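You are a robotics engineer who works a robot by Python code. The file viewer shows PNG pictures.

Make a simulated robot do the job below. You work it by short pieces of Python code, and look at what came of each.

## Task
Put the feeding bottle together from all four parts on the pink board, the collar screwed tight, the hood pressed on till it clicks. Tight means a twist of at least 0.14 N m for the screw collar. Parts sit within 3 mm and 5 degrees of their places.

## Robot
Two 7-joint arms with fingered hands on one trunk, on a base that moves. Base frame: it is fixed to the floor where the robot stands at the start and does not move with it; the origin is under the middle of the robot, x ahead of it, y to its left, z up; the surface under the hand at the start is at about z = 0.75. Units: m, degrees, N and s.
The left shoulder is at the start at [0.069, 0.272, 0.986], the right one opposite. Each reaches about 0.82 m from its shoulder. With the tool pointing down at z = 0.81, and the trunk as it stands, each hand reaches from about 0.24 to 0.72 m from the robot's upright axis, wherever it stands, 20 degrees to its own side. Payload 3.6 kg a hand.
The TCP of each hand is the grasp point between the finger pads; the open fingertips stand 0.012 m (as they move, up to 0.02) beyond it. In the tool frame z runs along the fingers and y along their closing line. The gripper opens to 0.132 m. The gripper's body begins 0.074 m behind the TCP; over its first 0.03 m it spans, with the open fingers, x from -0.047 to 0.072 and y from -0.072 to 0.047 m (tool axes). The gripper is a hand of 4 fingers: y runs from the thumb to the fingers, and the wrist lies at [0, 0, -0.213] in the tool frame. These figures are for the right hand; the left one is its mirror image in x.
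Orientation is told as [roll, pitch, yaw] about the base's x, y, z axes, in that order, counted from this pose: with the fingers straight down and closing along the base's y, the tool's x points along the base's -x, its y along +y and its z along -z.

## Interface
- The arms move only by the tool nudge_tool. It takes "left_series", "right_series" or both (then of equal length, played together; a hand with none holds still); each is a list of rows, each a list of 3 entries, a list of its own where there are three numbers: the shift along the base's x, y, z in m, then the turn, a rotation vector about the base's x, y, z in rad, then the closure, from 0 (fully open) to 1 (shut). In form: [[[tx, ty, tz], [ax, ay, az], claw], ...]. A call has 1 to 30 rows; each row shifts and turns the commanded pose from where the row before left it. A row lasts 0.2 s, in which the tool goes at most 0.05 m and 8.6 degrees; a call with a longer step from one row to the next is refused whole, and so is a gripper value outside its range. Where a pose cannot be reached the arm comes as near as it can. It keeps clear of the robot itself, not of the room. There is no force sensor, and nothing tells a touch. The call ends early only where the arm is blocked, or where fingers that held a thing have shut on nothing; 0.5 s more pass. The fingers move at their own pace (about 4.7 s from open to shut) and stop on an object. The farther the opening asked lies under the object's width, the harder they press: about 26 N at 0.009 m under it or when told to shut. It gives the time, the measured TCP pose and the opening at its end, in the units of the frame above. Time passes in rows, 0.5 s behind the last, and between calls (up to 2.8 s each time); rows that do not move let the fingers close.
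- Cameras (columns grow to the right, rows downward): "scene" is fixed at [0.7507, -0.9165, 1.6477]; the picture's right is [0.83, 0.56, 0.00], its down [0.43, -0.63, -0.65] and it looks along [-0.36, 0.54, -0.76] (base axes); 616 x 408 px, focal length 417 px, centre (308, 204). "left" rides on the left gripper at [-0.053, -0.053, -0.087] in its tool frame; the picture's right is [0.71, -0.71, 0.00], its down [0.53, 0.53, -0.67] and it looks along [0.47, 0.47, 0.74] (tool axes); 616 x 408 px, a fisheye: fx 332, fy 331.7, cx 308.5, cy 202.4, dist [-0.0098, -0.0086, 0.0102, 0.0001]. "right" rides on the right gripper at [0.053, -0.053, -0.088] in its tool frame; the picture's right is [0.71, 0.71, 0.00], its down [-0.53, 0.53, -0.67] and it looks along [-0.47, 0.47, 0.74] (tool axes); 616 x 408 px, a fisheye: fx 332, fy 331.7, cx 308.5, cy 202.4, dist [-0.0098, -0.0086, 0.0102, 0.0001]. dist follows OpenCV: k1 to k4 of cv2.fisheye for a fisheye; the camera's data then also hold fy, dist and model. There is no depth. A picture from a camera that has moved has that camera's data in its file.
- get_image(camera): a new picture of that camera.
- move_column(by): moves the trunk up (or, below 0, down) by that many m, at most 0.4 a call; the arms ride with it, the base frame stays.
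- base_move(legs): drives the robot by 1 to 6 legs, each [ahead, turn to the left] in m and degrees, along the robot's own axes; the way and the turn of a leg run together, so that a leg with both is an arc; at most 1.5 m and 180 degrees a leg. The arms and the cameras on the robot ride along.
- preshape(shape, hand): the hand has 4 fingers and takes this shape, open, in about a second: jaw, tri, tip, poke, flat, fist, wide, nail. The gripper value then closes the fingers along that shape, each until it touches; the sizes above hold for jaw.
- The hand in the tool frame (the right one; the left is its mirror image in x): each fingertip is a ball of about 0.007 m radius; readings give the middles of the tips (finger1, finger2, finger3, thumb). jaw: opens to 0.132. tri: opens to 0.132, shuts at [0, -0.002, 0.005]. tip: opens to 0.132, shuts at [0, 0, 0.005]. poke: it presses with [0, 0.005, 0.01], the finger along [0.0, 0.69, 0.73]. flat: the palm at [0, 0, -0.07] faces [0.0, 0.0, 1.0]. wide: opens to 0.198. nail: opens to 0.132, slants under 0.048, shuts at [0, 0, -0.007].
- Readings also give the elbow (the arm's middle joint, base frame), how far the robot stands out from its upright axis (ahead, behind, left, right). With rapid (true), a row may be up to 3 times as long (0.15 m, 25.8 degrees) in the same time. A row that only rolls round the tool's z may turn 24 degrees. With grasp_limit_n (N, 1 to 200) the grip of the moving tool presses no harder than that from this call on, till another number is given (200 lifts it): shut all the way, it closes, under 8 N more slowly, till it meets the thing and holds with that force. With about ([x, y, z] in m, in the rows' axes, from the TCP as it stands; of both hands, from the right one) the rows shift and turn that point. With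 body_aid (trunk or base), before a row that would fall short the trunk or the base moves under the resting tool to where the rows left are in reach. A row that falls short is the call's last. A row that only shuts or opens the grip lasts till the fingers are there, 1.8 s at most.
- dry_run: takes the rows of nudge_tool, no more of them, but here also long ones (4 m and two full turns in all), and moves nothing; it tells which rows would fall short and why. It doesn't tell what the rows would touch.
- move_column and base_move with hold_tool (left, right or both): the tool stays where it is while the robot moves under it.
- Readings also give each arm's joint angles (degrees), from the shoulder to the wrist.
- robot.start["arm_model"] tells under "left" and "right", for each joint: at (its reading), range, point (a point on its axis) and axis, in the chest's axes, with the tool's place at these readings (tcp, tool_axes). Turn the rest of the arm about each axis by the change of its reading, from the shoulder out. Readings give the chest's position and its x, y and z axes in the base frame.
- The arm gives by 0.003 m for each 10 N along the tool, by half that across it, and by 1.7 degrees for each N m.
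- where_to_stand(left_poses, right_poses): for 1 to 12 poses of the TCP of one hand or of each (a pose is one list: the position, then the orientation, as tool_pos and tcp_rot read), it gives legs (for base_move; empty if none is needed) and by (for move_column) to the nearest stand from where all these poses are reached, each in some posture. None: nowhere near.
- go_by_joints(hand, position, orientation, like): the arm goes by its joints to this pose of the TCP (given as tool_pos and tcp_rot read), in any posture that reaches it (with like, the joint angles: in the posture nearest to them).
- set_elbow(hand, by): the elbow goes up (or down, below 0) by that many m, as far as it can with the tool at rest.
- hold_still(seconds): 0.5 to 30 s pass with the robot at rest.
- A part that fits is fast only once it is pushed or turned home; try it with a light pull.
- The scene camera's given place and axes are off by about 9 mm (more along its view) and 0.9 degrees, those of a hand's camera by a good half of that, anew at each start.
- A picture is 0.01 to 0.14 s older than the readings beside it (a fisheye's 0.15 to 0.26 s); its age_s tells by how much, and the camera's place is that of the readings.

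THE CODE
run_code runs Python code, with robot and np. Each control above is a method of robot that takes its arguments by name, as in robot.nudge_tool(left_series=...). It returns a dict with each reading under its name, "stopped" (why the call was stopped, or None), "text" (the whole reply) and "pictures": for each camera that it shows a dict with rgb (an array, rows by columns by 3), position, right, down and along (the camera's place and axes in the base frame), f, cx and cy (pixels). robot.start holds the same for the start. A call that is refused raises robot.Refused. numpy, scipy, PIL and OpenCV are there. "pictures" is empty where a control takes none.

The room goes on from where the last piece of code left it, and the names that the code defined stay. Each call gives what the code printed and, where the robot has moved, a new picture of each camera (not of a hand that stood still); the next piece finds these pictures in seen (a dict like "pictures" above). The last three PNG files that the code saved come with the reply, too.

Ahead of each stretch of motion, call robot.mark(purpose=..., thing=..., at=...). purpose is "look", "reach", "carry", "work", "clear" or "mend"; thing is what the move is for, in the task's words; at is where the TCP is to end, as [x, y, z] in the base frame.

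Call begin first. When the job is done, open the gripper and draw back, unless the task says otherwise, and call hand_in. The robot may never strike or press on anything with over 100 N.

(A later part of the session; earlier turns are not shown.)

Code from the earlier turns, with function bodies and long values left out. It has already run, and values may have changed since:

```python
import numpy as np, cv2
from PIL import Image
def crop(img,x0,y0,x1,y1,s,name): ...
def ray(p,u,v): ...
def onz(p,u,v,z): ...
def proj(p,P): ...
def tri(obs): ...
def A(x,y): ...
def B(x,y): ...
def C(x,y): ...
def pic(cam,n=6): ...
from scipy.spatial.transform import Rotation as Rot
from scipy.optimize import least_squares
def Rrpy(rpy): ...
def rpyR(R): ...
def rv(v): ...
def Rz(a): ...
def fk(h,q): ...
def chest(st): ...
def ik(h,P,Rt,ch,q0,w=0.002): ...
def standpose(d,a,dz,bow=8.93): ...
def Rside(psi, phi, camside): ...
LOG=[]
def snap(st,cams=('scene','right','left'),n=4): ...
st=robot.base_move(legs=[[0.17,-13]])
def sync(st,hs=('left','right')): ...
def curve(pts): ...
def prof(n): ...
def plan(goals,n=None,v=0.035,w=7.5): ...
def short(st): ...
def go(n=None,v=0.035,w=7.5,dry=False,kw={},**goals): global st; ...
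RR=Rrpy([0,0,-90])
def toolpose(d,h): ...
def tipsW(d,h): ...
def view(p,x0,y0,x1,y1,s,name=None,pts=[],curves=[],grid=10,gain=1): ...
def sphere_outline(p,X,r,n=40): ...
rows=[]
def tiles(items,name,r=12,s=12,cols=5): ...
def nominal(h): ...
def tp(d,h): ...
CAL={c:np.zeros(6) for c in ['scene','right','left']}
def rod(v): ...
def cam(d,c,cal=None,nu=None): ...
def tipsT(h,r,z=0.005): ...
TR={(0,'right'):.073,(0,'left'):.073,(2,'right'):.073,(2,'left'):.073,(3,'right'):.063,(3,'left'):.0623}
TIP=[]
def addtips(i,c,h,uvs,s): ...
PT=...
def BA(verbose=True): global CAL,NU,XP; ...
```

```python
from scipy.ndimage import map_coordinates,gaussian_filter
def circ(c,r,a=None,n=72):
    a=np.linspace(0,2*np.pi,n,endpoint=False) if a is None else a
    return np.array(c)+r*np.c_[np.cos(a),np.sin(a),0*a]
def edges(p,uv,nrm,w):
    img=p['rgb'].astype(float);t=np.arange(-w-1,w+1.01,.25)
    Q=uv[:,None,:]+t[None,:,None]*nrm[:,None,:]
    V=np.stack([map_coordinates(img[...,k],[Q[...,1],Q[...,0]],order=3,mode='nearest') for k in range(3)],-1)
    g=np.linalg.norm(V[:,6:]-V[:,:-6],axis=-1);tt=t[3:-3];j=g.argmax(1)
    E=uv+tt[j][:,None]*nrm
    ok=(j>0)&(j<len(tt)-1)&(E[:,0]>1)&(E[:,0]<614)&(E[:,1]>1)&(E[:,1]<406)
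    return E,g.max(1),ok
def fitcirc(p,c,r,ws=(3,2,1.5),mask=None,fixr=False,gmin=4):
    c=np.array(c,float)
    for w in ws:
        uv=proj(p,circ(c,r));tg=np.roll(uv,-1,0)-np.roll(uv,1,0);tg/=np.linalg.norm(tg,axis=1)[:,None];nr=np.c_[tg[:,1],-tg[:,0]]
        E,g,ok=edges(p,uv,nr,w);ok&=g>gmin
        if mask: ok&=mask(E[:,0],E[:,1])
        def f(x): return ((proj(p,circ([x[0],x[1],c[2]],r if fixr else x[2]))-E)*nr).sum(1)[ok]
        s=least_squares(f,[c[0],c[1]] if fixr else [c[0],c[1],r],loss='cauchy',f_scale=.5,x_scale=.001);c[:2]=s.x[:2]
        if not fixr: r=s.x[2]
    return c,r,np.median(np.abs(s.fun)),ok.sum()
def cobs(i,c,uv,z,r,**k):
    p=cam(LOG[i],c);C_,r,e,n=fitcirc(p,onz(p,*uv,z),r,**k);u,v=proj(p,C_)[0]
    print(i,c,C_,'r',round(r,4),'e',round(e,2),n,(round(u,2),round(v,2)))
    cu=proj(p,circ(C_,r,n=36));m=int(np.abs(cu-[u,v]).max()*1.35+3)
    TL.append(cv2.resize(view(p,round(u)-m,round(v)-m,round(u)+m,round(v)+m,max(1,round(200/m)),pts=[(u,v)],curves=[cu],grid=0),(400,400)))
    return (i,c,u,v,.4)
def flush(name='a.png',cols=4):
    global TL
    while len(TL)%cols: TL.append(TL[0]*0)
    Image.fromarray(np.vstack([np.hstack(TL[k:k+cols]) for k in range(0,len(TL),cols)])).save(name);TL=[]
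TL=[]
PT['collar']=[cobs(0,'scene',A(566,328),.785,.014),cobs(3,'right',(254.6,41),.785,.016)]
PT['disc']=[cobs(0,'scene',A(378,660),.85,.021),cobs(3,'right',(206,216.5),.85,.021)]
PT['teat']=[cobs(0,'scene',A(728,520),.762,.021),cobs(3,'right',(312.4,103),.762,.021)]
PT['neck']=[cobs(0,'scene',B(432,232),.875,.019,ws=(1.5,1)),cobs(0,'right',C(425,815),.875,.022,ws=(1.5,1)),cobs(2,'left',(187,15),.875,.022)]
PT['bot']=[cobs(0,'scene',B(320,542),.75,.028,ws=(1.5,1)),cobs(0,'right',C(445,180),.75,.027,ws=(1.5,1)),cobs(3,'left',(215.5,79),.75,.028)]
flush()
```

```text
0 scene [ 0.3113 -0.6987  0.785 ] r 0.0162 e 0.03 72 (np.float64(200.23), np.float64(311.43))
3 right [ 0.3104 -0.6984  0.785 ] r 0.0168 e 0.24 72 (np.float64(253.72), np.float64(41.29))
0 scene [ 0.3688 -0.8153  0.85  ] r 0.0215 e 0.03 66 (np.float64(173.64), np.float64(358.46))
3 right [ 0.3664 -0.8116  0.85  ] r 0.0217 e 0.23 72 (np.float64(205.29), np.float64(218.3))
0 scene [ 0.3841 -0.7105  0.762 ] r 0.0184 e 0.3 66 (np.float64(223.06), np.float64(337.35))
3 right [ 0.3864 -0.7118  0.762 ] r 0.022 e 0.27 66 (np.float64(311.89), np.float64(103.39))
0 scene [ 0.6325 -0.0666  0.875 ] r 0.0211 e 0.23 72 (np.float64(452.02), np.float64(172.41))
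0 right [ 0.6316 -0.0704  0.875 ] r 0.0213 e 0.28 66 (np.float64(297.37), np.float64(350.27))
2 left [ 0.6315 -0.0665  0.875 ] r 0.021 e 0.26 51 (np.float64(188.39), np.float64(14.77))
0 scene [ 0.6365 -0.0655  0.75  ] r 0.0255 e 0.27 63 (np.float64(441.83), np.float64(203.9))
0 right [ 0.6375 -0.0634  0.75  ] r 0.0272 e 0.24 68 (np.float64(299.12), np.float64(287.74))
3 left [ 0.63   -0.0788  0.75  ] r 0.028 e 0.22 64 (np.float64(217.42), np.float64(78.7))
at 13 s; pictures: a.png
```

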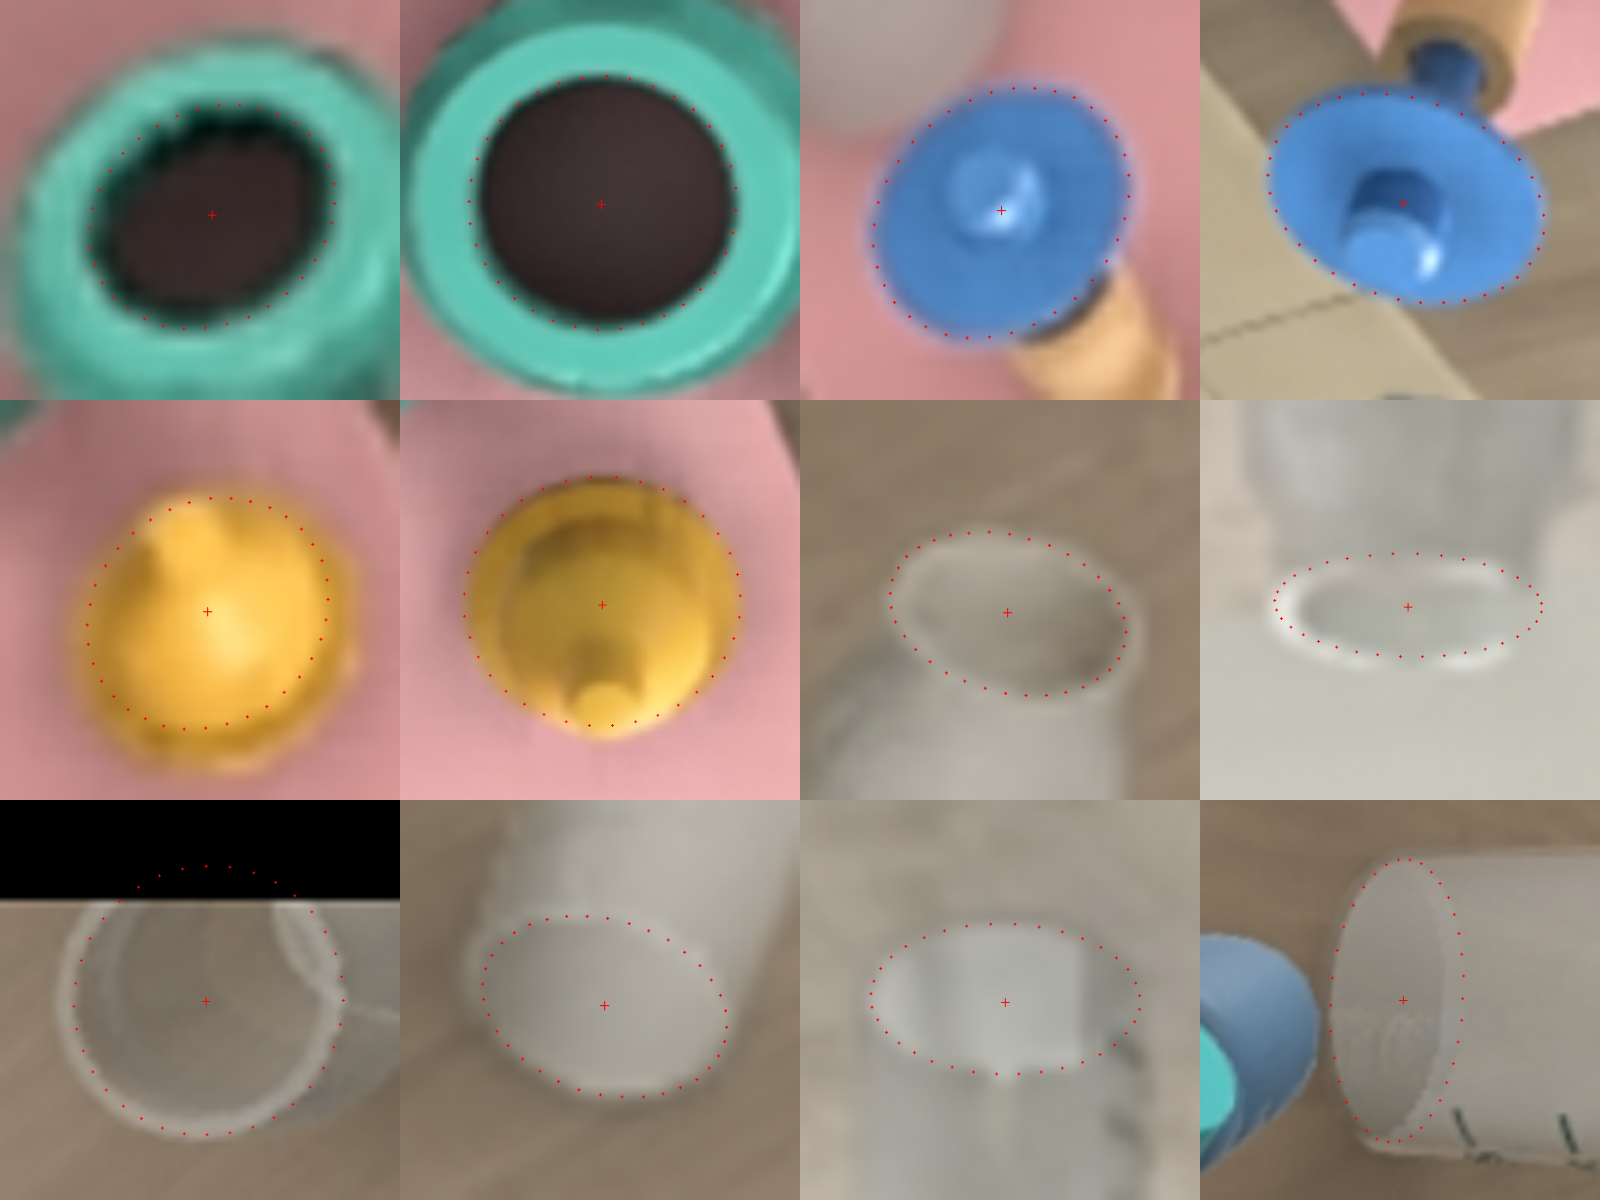

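```python
PT['teat'][0]=(0,'scene',223.6,338.6,.5)
PT['neck']=[(0,'scene',452.3,172.6,.4),(0,'right',297.0,350.9,.5),(2,'left',187.2,14.2,.5),(3,'left',396.6,90.6,1.)]
PT['bot'][0]=(0,'scene',441.6,203.8,.4);PT['bot'][2]=(3,'left',217.2,78.9,1.)
PT['collar'][1]=(3,'right',254.2,41.1,.5);PT['disc'][1]=(3,'right',205.6,217.3,.5)
CON=[lambda X:np.r_[X['t1'][2]-X['t2'][2],X['t1'][2]-X['t3'][2],X['c1'][2]-X['c2'][2],X['c1'][2]-X['c3'][2],X['neck'][:2]-X['bot'][:2]]/.0003,lambda X:np.r_[X['bot'][2]-X['t1'][2]-.001]/.001]
def BA(verbose=True):
    global CAL,NU,XP,DT
    names=list(PT);keys=sorted({(o[0],o[1]) for n in names for o in PT[n] if o[1]!='scene'}|{(o[0],o[2]) for o in TIP}|{(o[0],o[1]) for o in TIP if o[1]!='scene'})
    X0=[tri([(cam(LOG[o[0]],o[1]),o[2],o[3]) for o in PT[n]])[0] for n in names]
    x0=np.r_[CAL['scene'],CAL['right'],CAL['left'],np.zeros(6*len(keys)),np.ravel(X0),0,0]
    def un(x):
        cal=dict(scene=x[:6],right=x[6:12],left=x[12:18]);nu={k:x[18+6*j:24+6*j] for j,k in enumerate(keys)}
        return cal,nu,dict(zip(names,x[18+6*len(keys):-2].reshape(-1,3)))
    def f(x,show=False):
        cal,nu,X=un(x);cc={}
        def C_(i,c):
            if (i,c) not in cc: cc[i,c]=cam(LOG[i],c,cal,nu.get((i,c)))
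            return cc[i,c]
        r=[cal['scene']/np.r_[[.008]*3,[.012]*3],cal['right']/np.r_[[.005]*3,[.008]*3],cal['left']/np.r_[[.005]*3,[.008]*3],x[-2:]/.0015]+[c(X) for c in CON]
        for k in keys: r.append(nu[k]/np.r_[[.0005]*3,[.0012]*3])
        for i,c,h,k,u,v,s in TIP:
            P,Rt=tp(LOG[i],h);n=nu[i,h];W=P+n[:3]+rod(n[3:])@Rt@tipsT(h,TR[i,h]+x[-2],.005+x[-1])[k]
            e=proj(C_(i,c),W)[0]-[u,v];r.append(e/s)
            if show and np.abs(e/s).max()>1.5: print('tip',i,c,h,k,e)
        for n in names:
            es=[]
            for o in PT[n]:
                e=proj(C_(o[0],o[1]),X[n])[0]-o[2:4];r.append(e/(o[4] if len(o)>4 else .5));es.append(e.round(1).tolist())
            if show and not n.startswith('_'): print(n,X[n],es)
        return np.concatenate(r)
    s=least_squares(f,x0,x_scale=.001,loss='soft_l1',f_scale=2);CAL,NU,XP=un(s.x);DT=s.x[-2:]
    sd=np.sqrt(np.diag(np.linalg.inv(s.jac.T@s.jac)))
    if verbose: f(s.x,True)
    print('tip offs',DT,sd[-2:])
    for j,c in enumerate(CAL): print(c,CAL[c][:3]*1000,np.degrees(CAL[c][3:]),'sd',(sd[6*j:6*j+3]*1000).round(1),np.degrees(sd[6*j+3:6*j+6]).round(2))
BA()
```

```text
tip 3 right right 3 [0.3147 2.3304]
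tip 3 left left 0 [0.4363 2.6894]
c2 [ 0.1689 -0.7894  0.7596] [[0.2, -0.0], [-0.5, -0.0]]
c3 [ 0.4708 -0.707   0.7596] [[0.1, -0.0], [-0.1, 0.1]]
c1 [ 0.239  -0.613   0.7596] [[-0.0, -0.2], [0.2, -0.2]]
t2 [0.5372 0.2464 0.753 ] [[0.8, -0.2], [0.4, -0.1]]
t3 [1.0138 0.0442 0.7529] [[-0.2, -0.3], [0.0, 0.3], [-0.4, 0.3]]
t1 [ 0.095  -0.8032  0.753 ] [[0.2, 0.6], [0.3, 1.0]]
collar [ 0.3099 -0.6989  0.7835] [[0.1, -0.0], [-0.0, 0.0]]
disc [ 0.3672 -0.8159  0.847 ] [[0.0, 0.0], [-0.0, 0.0]]
teat [ 0.3864 -0.7125  0.7618] [[0.0, -0.0], [-0.0, 0.0]]
neck [ 0.6344 -0.068   0.8768] [[0.3, 0.4], [0.6, 0.0], [-0.3, -0.3], [-0.0, 0.9]]
bot [ 0.6344 -0.0679  0.7548] [[-0.3, -0.4], [-0.2, -0.4], [-0.0, -0.6]]
tip offs [ 0.001  -0.0015] [0.0002 0.001 ]
scene [-2.7716 -4.4359  1.5015] [0.5523 0.2107 0.2289] sd [1.9 1.6 2.4] [0.13 0.11 0.06]
right [-2.8658  2.5143  2.6178] [ 1.1442  0.1261 -0.0857] sd [0.4 0.4 1.2] [0.11 0.13 0.14]
left [-4.684   2.2693  5.8556] [ 0.1946 -0.4055 -0.2058] sd [0.4 0.4 1.1] [0.09 0.09 0.13]
at 13 s; pictures: none, as the robot has not moved
```

```python
def sil(p,u,v,ax):
    # silhouette point -> (signed radius, z) about vertical axis at ax
    d=ray(p,u,v);o=p['position'];t=((np.array(ax[:2])-o[:2])@d[:2])/(d[:2]@d[:2]);X=o+t*d
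    e=X[:2]-ax[:2];return np.array([(d[0]*e[1]-d[1]*e[0])/np.linalg.norm(d[:2]),X[2]])
p=cam(LOG[3],'left',nu=NU[3,'left'])
def cv(x0,y0,s): return lambda x,y:(x0+(x+.5)/s-.5,y0+(y+.5)/s-.5)
D_=cv(180,20,5)
for n,xy in [('body',(500,90)),('body',(500,527)),('body',(200,95)),('body',(160,496)),('sh0',(880,112)),('sh0',(845,558)),('sh1',(965,172)),('sh1',(935,520)),('top',(1100,188)),('top',(1070,532))]:
    print(n,sil(p,*D_(*xy),XP['neck']))
for n,xy in [('disc',(985,300)),('disc',(962,300)),('disc',(912,292)),('teat',(872,322)),('collar',(838,450))]:
    print(n,sil(p,*D_(*xy),XP[n]))
p=cam(LOG[3],'right',nu=NU[3,'right']);D_=cv(130,0,5)
for n,xy in [('disc',(365,1136)),('disc',(322,1125)),('disc',(412,1145)),('disc',(420,966)),('disc',(358,960)),('disc',(484,975)),('disc',(482,793)),('teat',(913,613)),('teat',(886,613)),('teat',(941,613)),('teat',(822,530)),('teat',(1008,530)),('collar',(446,195)),('collar',(819,185)),('collar',(465,210)),('collar',(788,205))]:
    print(n,xy,sil(p,*D_(*xy),XP[n]))
```

```text
body [0.0287 0.7999]
body [-0.03   0.804]
body [0.0285 0.7568]
body [-0.0292  0.7535]
sh0 [0.0286 0.8485]
sh0 [-0.0292  0.8494]
sh1 [0.022  0.8595]
sh1 [-0.023   0.8602]
top [0.0221 0.8764]
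top [-0.0222  0.8774]
disc [0.0042 0.8578]
disc [0.0025 0.8442]
disc [0.0038 0.8142]
teat [0.0021 0.7996]
collar [0.0053 0.7867]
disc (365, 1136) [0.    0.858]
disc (322, 1125) [-0.0071  0.8589]
disc (412, 1145) [0.0077 0.8569]
disc (420, 966) [-0.0001  0.8154]
disc (358, 960) [-0.0109  0.8199]
disc (484, 975) [0.0114 0.8128]
disc (482, 793) [0.0002 0.7596]
teat (913, 613) [-0.0001  0.7995]
teat (886, 613) [-0.0044  0.7996]
teat (941, 613) [0.0044 0.8001]
teat (822, 530) [-0.0157  0.7703]
teat (1008, 530) [0.0168 0.7726]
collar (446, 195) [-0.0199  0.8405]
collar (819, 185) [0.0288 0.7437]
collar (465, 210) [-0.0169  0.8369]
collar (788, 205) [0.0244 0.7568]
at 13 s; pictures: none, as the robot has not moved
```

```python
RL=Rside(-90,10,1)
g=dict(left=dict(P=[0.6348,-0.063,0.810],R=RL,c=0.17,via=[[0.635,0.02,0.812]]),right=dict(P=[0.3672,-0.8159,0.885],R=RR,c=0.68,via=[[0.366,-0.81,0.93]]))
go(dry=True,n=12,**g)
go(n=12,**g);snap(st);
```

```text
12 rows every row is in reach
left fingertips at the last pose, as now bent (base frame): [[0.679, -0.06, 0.767], [0.591, -0.06, 0.767], [0.59, -0.075, 0.854], [0.678, -0.076, 0.853]]
right fingertips at the last pose, as now bent (base frame): [[0.367, -0.754, 0.882], [0.43, -0.817, 0.882], [0.367, -0.88, 0.882], [0.304, -0.817, 0.882]]
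stopped None clock 15.5
left [0.6352, -0.0633, 0.811] [-75.6, 44.2, 9.9] w 0.1103 cmd [ 0.6348 -0.063   0.81  ] 
  q [52.4, 36.7, -62.2, 77.1, -29.0, 33.9, -50.9] elb [0.4553, 0.363, 0.9253] 
  tips [[-0.0623, -0.0006, 0.0047], [0.0002, 0.0617, 0.0046], [0.0621, 0.0002, 0.0049], [-0.0011, -0.0617, 0.0059]]
right [0.3676, -0.8167, 0.8872] [-0.1, 0.0, -90.0] w 0.0426 cmd [ 0.3672 -0.8159  0.885 ] 
  q [58.6, 89.8, -66.8, 37.9, 105.8, -86.5, -46.4] elb [0.1896, -0.5896, 1.1127] 
  tips [[0.0206, -0.0001, 0.0027], [0.0005, 0.023, 0.0035], [-0.0213, -0.0001, 0.0033], [-0.0001, -0.026, 0.0038]]
at 15 s; pictures: scene, right, left
```

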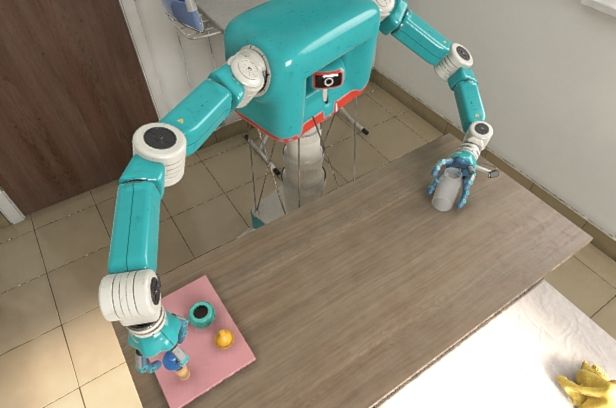

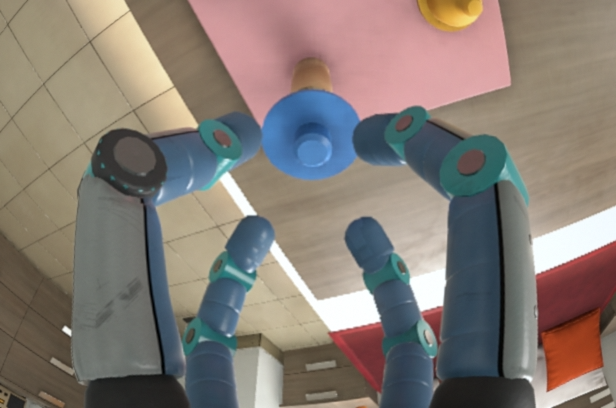

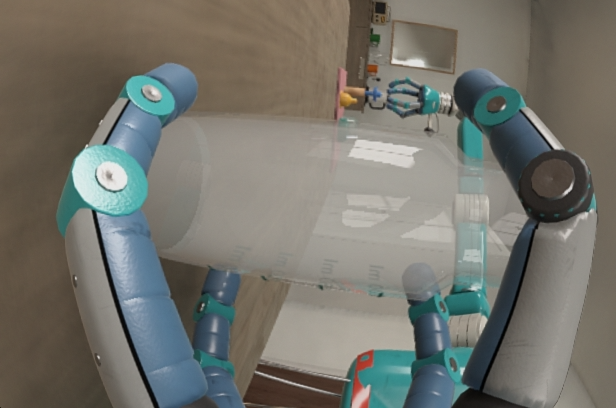

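```python
print(robot.dry_run(right_series=[[[0,0,0],[0,0,0],0.68]])['text'])
PT['disc'].append(cobs(4,'right',(310,134),.847,.022,mask=lambda u,v:(u>268)&(u<350)|(v<112)|(v>162)))
PT['knob']=[cobs(3,'right',D_(365,1136),.858,.007,ws=(1.5,1)),cobs(4,'right',(313,152),.858,.007,ws=(2,1.5))]
flush()
view(LOG[4]['right'],200,40,420,290,5,'b.png',grid=20)
tiles([(4,'right',511,86),(4,'right',317,300),(3,'right',260.3,301.5),(4,'left',341,69)],'c.png')
```

```text
every row is in reach
right fingertips at the last pose, as now bent (base frame): [[0.367, -0.796, 0.884], [0.389, -0.817, 0.884], [0.367, -0.838, 0.884], [0.341, -0.817, 0.883]]
4 right [ 0.3679 -0.8163  0.847 ] r 0.0227 e 0.21 46 (np.float64(311.7), np.float64(137.64))
3 right [ 0.3672 -0.8154  0.858 ] r 0.0076 e 0.22 51 (np.float64(202.89), np.float64(226.59))
4 right [ 0.3691 -0.8165  0.858 ] r 0.0068 e 0.36 56 (np.float64(313.7), np.float64(152.9))
at 15 s; pictures: scene, a.png, b.png, c.png
```

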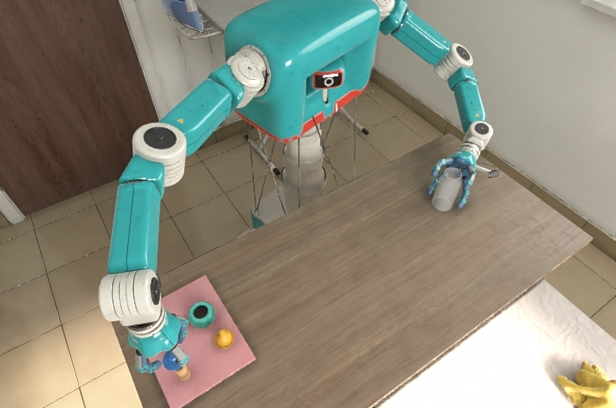

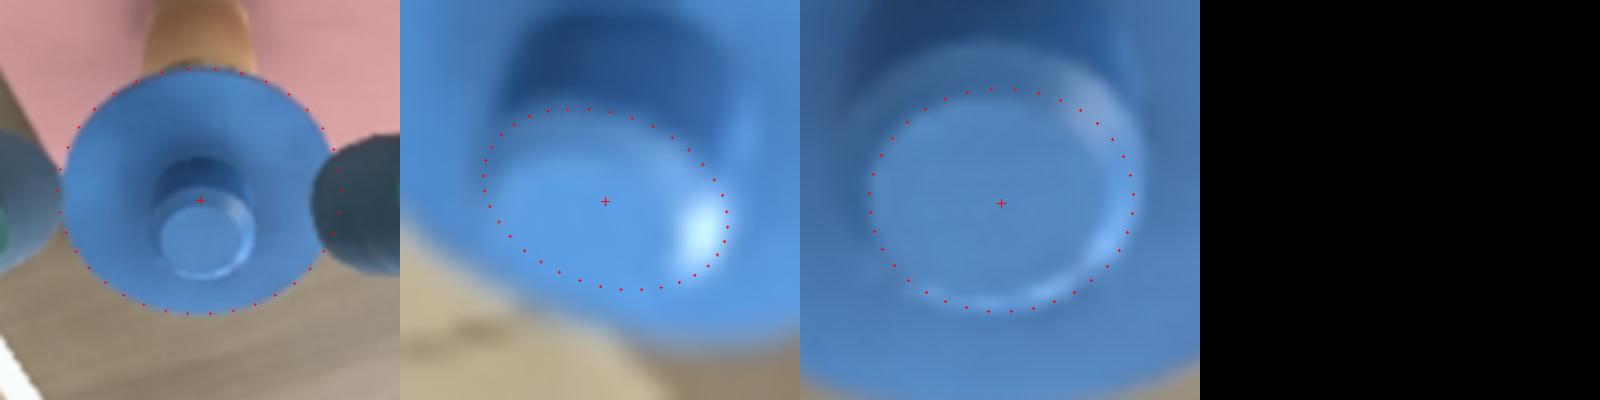

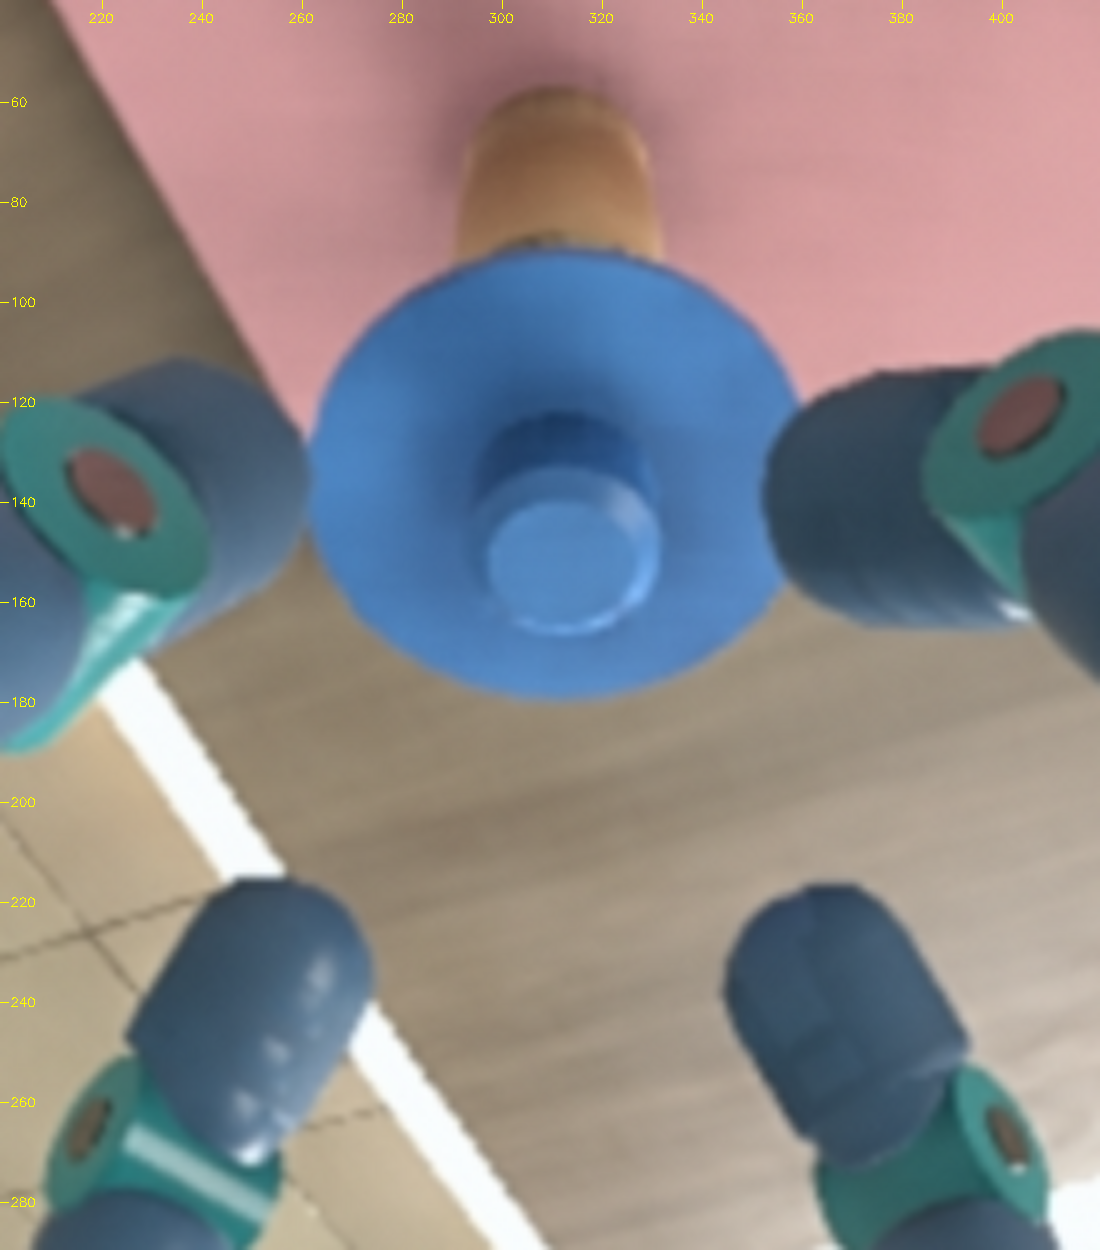

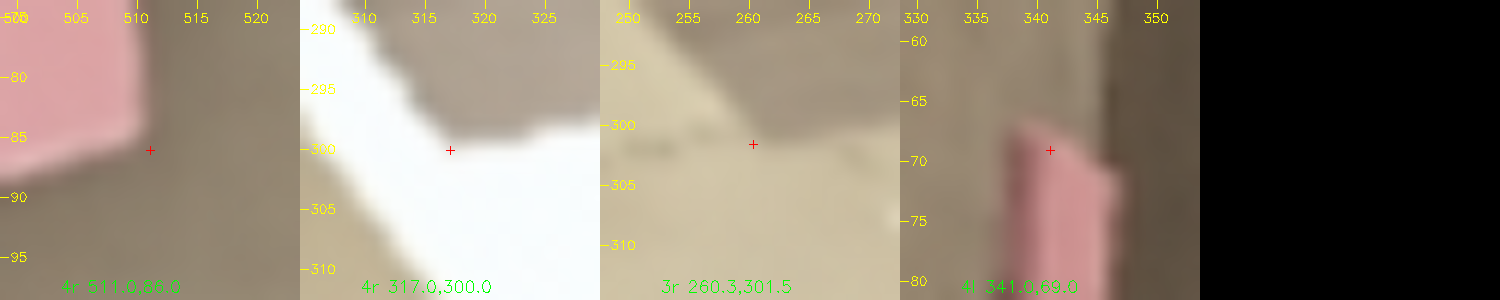

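```python
def circ_pts(p,uvs,z):
    X=np.array([onz(p,u,v,z) for u,v in uvs])[:,:2]
    s=least_squares(lambda x:np.linalg.norm(X-x[:2],axis=1)-x[2],np.r_[X.mean(0),.02],x_scale=.001)
    return np.r_[s.x[:2],z],s.x[2],np.abs(s.fun).max()
D_=cv(200,40,5);p=cam(LOG[4],'right')
dpts=[D_(*q) for q in [(308,480),(555,246),(555,701),(798,402),(790,590),(380,312),(730,315),(385,640),(725,648)]]
c_,r_,e_=circ_pts(p,dpts,.847);print(c_,r_,e_)
PT['disc'][-1]=(4,'right',*proj(p,c_)[0],.5)
PT['knob']=[(3,'right',202.4,227.6,.7),(4,'right',312.7,152.9,.7)]
PT['c3'].append((4,'right',510.8,85.2));PT['t4']=[(4,'right',317,299.8,.7),(3,'right',260.5,301.6,.7)]
CON.append(lambda X:np.r_[X['t4'][2]-X['t1'][2]]/.0003)
BA()
p=cam(LOG[4],'right',nu=NU[4,'right']);print(circ_pts(p,dpts,XP['disc'][2]))
print('tool',tp(LOG[4],'right')[0],NU[4,'right'])
print('knob sides',sil(p,*D_(470,530),XP['knob']),sil(p,*D_(661,530),XP['knob']))
for z in [.845,.847,.849]: print(z,np.linalg.norm((onz(p,*D_(562,410),z)-XP['disc'])[:2]))
p=cam(LOG[4],'left');bx=XP['neck']
view(p,120,80,560,320,3.5,'a.png',grid=20,curves=[proj(p,circ([*bx[:2],z],r)) for z,r in [(.753,.029),(.8,.029),(.849,.029),(.86,.0222),(.877,.0222)]])
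```

```text
[ 0.3681 -0.8165  0.847 ] 0.022599525514956937 0.0006086498646956477
tip 3 right right 3 [0.1864 2.3458]
tip 3 left left 0 [0.4442 2.665 ]
c2 [ 0.1694 -0.7895  0.7599] [[0.2, -0.0], [-0.5, -0.0]]
c3 [ 0.4707 -0.7067  0.7599] [[0.2, -0.3], [-0.1, -0.1], [-0.1, 0.2]]
c1 [ 0.2393 -0.6132  0.7599] [[-0.1, -0.2], [0.2, -0.2]]
t2 [0.5372 0.2458 0.7533] [[0.8, -0.2], [0.4, -0.1]]
t3 [1.0135 0.044  0.7532] [[-0.2, -0.3], [-0.0, 0.3], [-0.4, 0.3]]
t1 [ 0.0954 -0.8033  0.7533] [[0.2, 0.6], [0.3, 1.0]]
collar [ 0.3102 -0.699   0.7837] [[0.1, -0.0], [-0.0, 0.0]]
disc [ 0.3677 -0.8162  0.847 ] [[-0.1, 0.2], [-0.1, 0.2], [0.1, -0.2]]
teat [ 0.3867 -0.7126  0.7619] [[0.0, -0.0], [-0.0, 0.0]]
neck [ 0.6344 -0.0681  0.8768] [[0.3, 0.3], [0.6, 0.0], [-0.3, -0.3], [-0.0, 1.0]]
bot [ 0.6344 -0.0681  0.7549] [[-0.3, -0.4], [-0.1, -0.4], [0.0, -0.6]]
knob [ 0.368  -0.8163  0.8586] [[0.2, 0.3], [-0.1, -0.1]]
t4 [ 0.5678 -1.0038  0.7533] [[-0.4, -0.0], [0.5, -0.1]]
tip offs [ 0.001  -0.0013] [0.0002 0.001 ]
scene [-2.5168 -4.3179  1.2324] [0.5555 0.1969 0.2194] sd [1.8 1.6 2.2] [0.13 0.11 0.06]
right [-2.7922  2.5633  2.98  ] [ 1.1103  0.0995 -0.119 ] sd [0.4 0.4 1.1] [0.1  0.12 0.14]
left [-4.6508  2.3133  6.1184] [ 0.2085 -0.3993 -0.2078] sd [0.4 0.4 1.1] [0.09 0.09 0.13]
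(array([ 0.3677, -0.8163,  0.847 ]), np.float64(0.022501278317755762), np.float64(0.0006095240383630629))
tool [ 0.3667 -0.8171  0.8884] [-0.0002 -0.     -0.0002 -0.0002 -0.     -0.0005]
knob sides [-0.0079  0.8541] [0.008  0.8547]
0.845 0.007050155916218422
0.847 0.008059073703755299
0.849 0.009068051776023591
at 15 s; pictures: a.png
```

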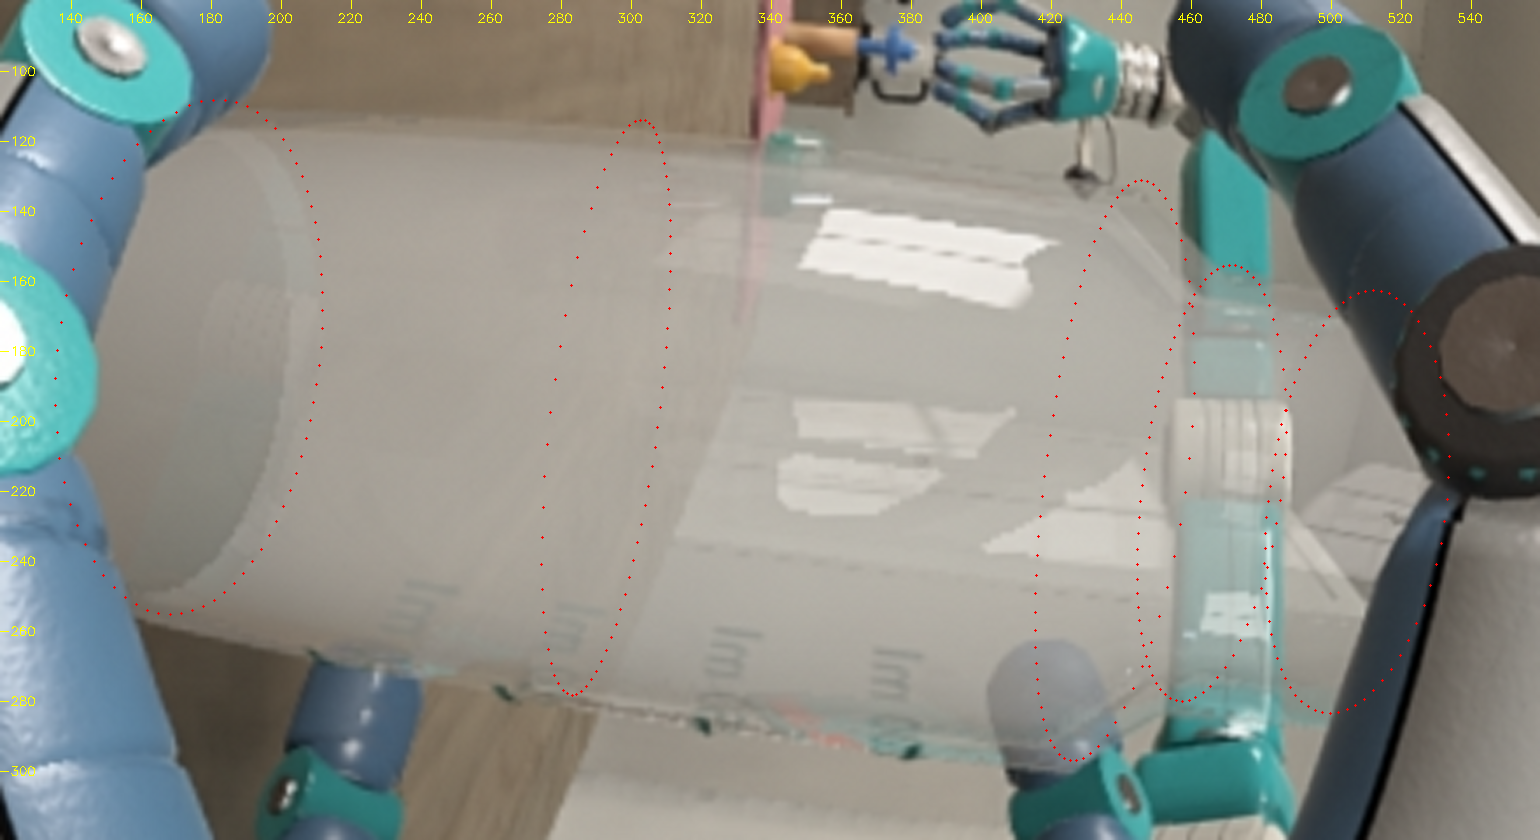

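```python
robot.mark(purpose='reach',thing='vent insert (right hand) and bottle (left hand)',at=[0.369,-0.815,0.858])
go(n=7,left=dict(P=[0.6346,-0.0628,0.8065],c=0.42),right=dict(P=[0.3688,-0.8152,0.8557],c=0.68),kw=dict(grasp_limit_n=20))
go(n=1,right=dict(c=1.0,now=True),kw=dict(grasp_limit_n=8))
snap(st);
view(LOG[-1]['right'],180,80,440,320,4,'a.png',grid=20);
```

```text
stopped None clock 17.4
left [0.6355, -0.0634, 0.8085] [-75.5, 44.2, 10.2] w 0.0771 cmd [ 0.6346 -0.0628  0.8065] 
  q [52.2, 36.4, -62.1, 76.4, -29.0, 34.2, -51.3] elb [0.4546, 0.3613, 0.9211] 
  tips [[-0.0447, 0.0009, 0.0046], [-0.0004, 0.0432, 0.0049], [0.0418, 0.0, 0.0052], [0.0003, -0.0488, 0.005]]
right [0.3688, -0.8158, 0.8569] [-0.1, 0.0, -90.0] w 0.0428 cmd [ 0.3688 -0.8152  0.8557] 
  q [56.7, 88.7, -70.8, 38.5, 109.8, -81.9, -46.3] elb [0.1907, -0.5885, 1.1029] 
  tips [[0.0276, -0.0002, 0.0049], [-0.0005, 0.0276, 0.0052], [-0.0285, -0.0005, 0.0051], [0.0011, -0.0279, 0.0053]]
stopped None clock 18.5
left [0.6356, -0.0634, 0.8084] [-75.5, 44.2, 10.2] w 0.0788 cmd [ 0.6346 -0.0628  0.8065] 
  q [52.2, 36.4, -62.1, 76.4, -29.0, 34.2, -51.3] elb [0.4546, 0.3613, 0.9211] 
  tips [[-0.0448, -0.0005, 0.0047], [-0.0004, 0.0432, 0.0049], [0.0428, -0.0003, 0.0053], [-0.0002, -0.0497, 0.0058]]
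right [0.3686, -0.8171, 0.8576] [-0.1, -0.1, -90.0] w 0.0284 cmd [ 0.3688 -0.8152  0.8557] 
  q [56.8, 88.7, -70.8, 38.5, 109.8, -81.9, -46.3] elb [0.1907, -0.5885, 1.1029] 
  tips [[0.022, 0.0004, 0.0056], [0.0006, 0.0212, 0.0056], [-0.0221, -0.0001, 0.0059], [0.0001, -0.021, 0.005]]
at 19 s; pictures: scene, right, left, a.png
```

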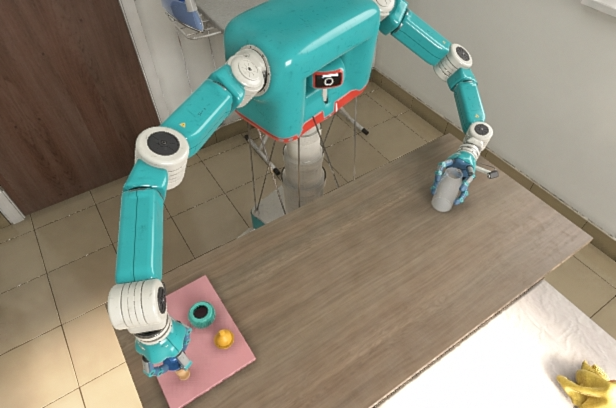

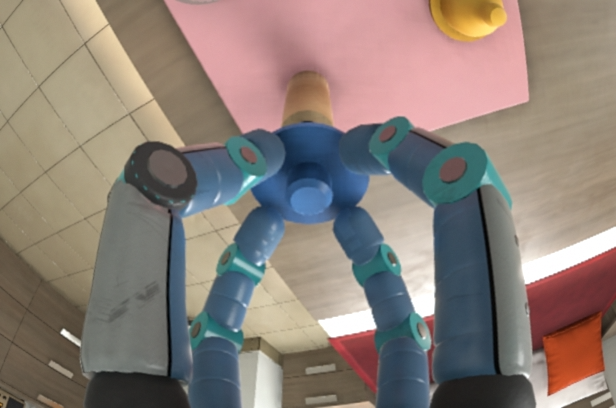

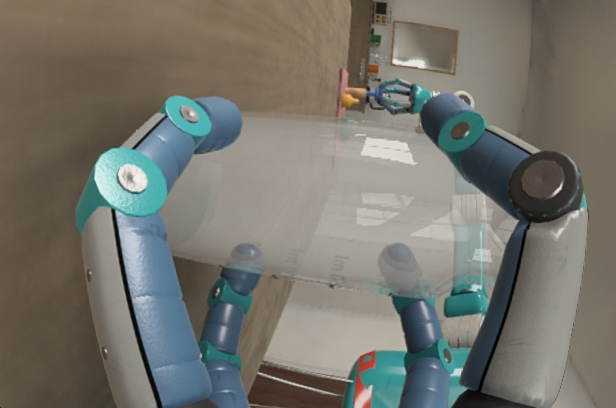

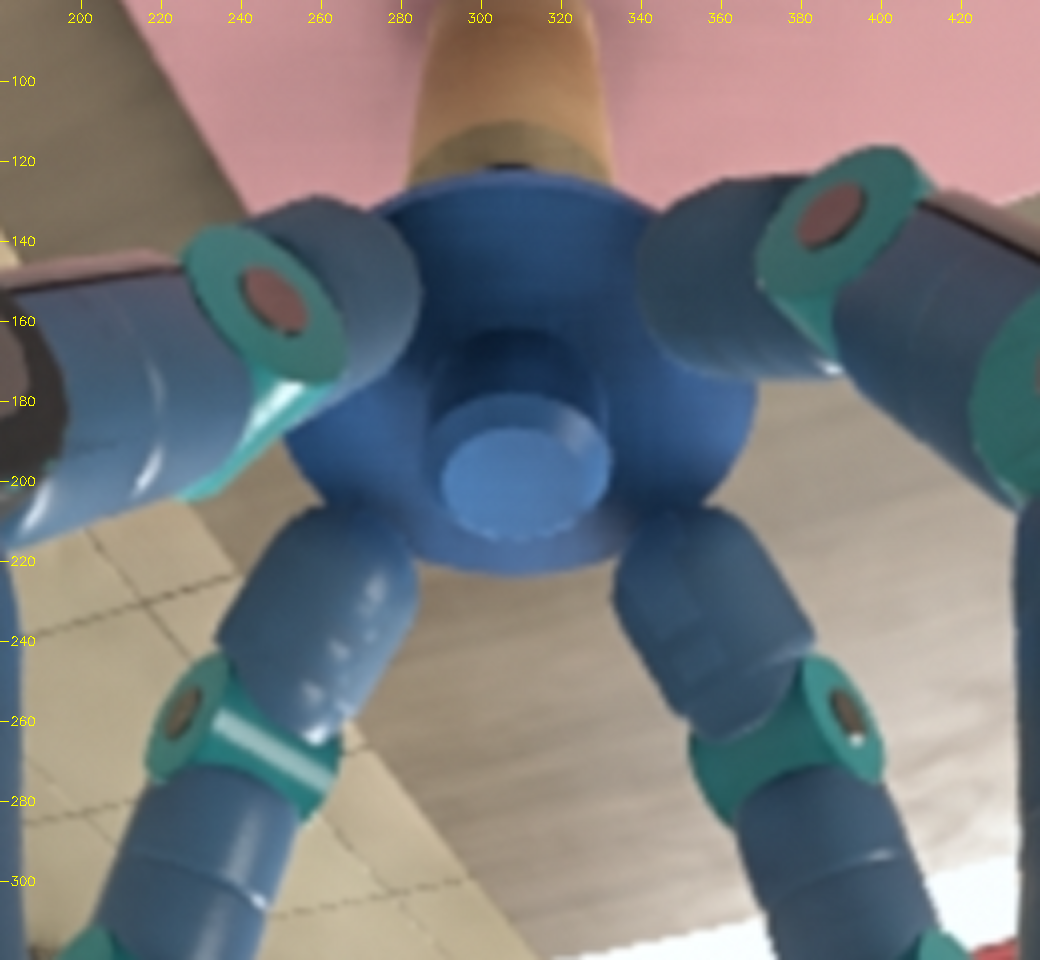

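```python
print(robot.dry_run(right_series=[[[0,0,0],[0,0,0],1]],left_series=[[[0,0,0],[0,0,0],.42]])['text'])
d=LOG[5];p=cam(d,'left')
view(p,120,80,560,320,3.5,'a.png',grid=20,curves=[proj(p,circ([*bx[:2],z],r)) for z,r in [(.753,.029),(.8,.029),(.849,.029),(.86,.0222),(.877,.0222)]]+[sphere_outline(p,X,.007) for X in tipsW(d,'left')])
print(tipsW(d,'left'),np.linalg.norm((tipsW(d,'left')-bx)[:,:2],axis=1))
p=cam(d,'right');print(tipsW(d,'right'),tp(d,'right')[0])
view(p,180,80,440,320,4,'b.png',grid=20,curves=[proj(p,circ(XP['disc'],.0222)),proj(p,circ(XP['knob'],.0062))]+[sphere_outline(p,X,.007) for X in tipsW(d,'right')])
p=cam(d,'scene')
Image.fromarray(np.hstack([view(cam(LOG[i],'scene'),415,145,485,225,10) for i in (4,5)])).save('c.png')
```

```text
every row is in reach
left fingertips at the last pose, as now bent (base frame): [[0.666, -0.062, 0.776], [0.604, -0.062, 0.777], [0.604, -0.073, 0.837], [0.669, -0.074, 0.841]]
right fingertips at the last pose, as now bent (base frame): [[0.368, -0.794, 0.852], [0.39, -0.816, 0.852], [0.368, -0.838, 0.852], [0.347, -0.816, 0.853]]
[[ 0.6676 -0.0624  0.7767]
 [ 0.6053 -0.0627  0.7773]
 [ 0.6056 -0.0741  0.8375]
 [ 0.671  -0.0754  0.8417]] [0.0337 0.0296 0.0294 0.0373]
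[[ 0.369  -0.7951  0.852 ]
 [ 0.3898 -0.8165  0.852 ]
 [ 0.3685 -0.8392  0.8517]
 [ 0.3476 -0.817   0.8526]] [ 0.3681 -0.8165  0.8573]
at 19 s; pictures: scene, a.png, b.png, c.png
```

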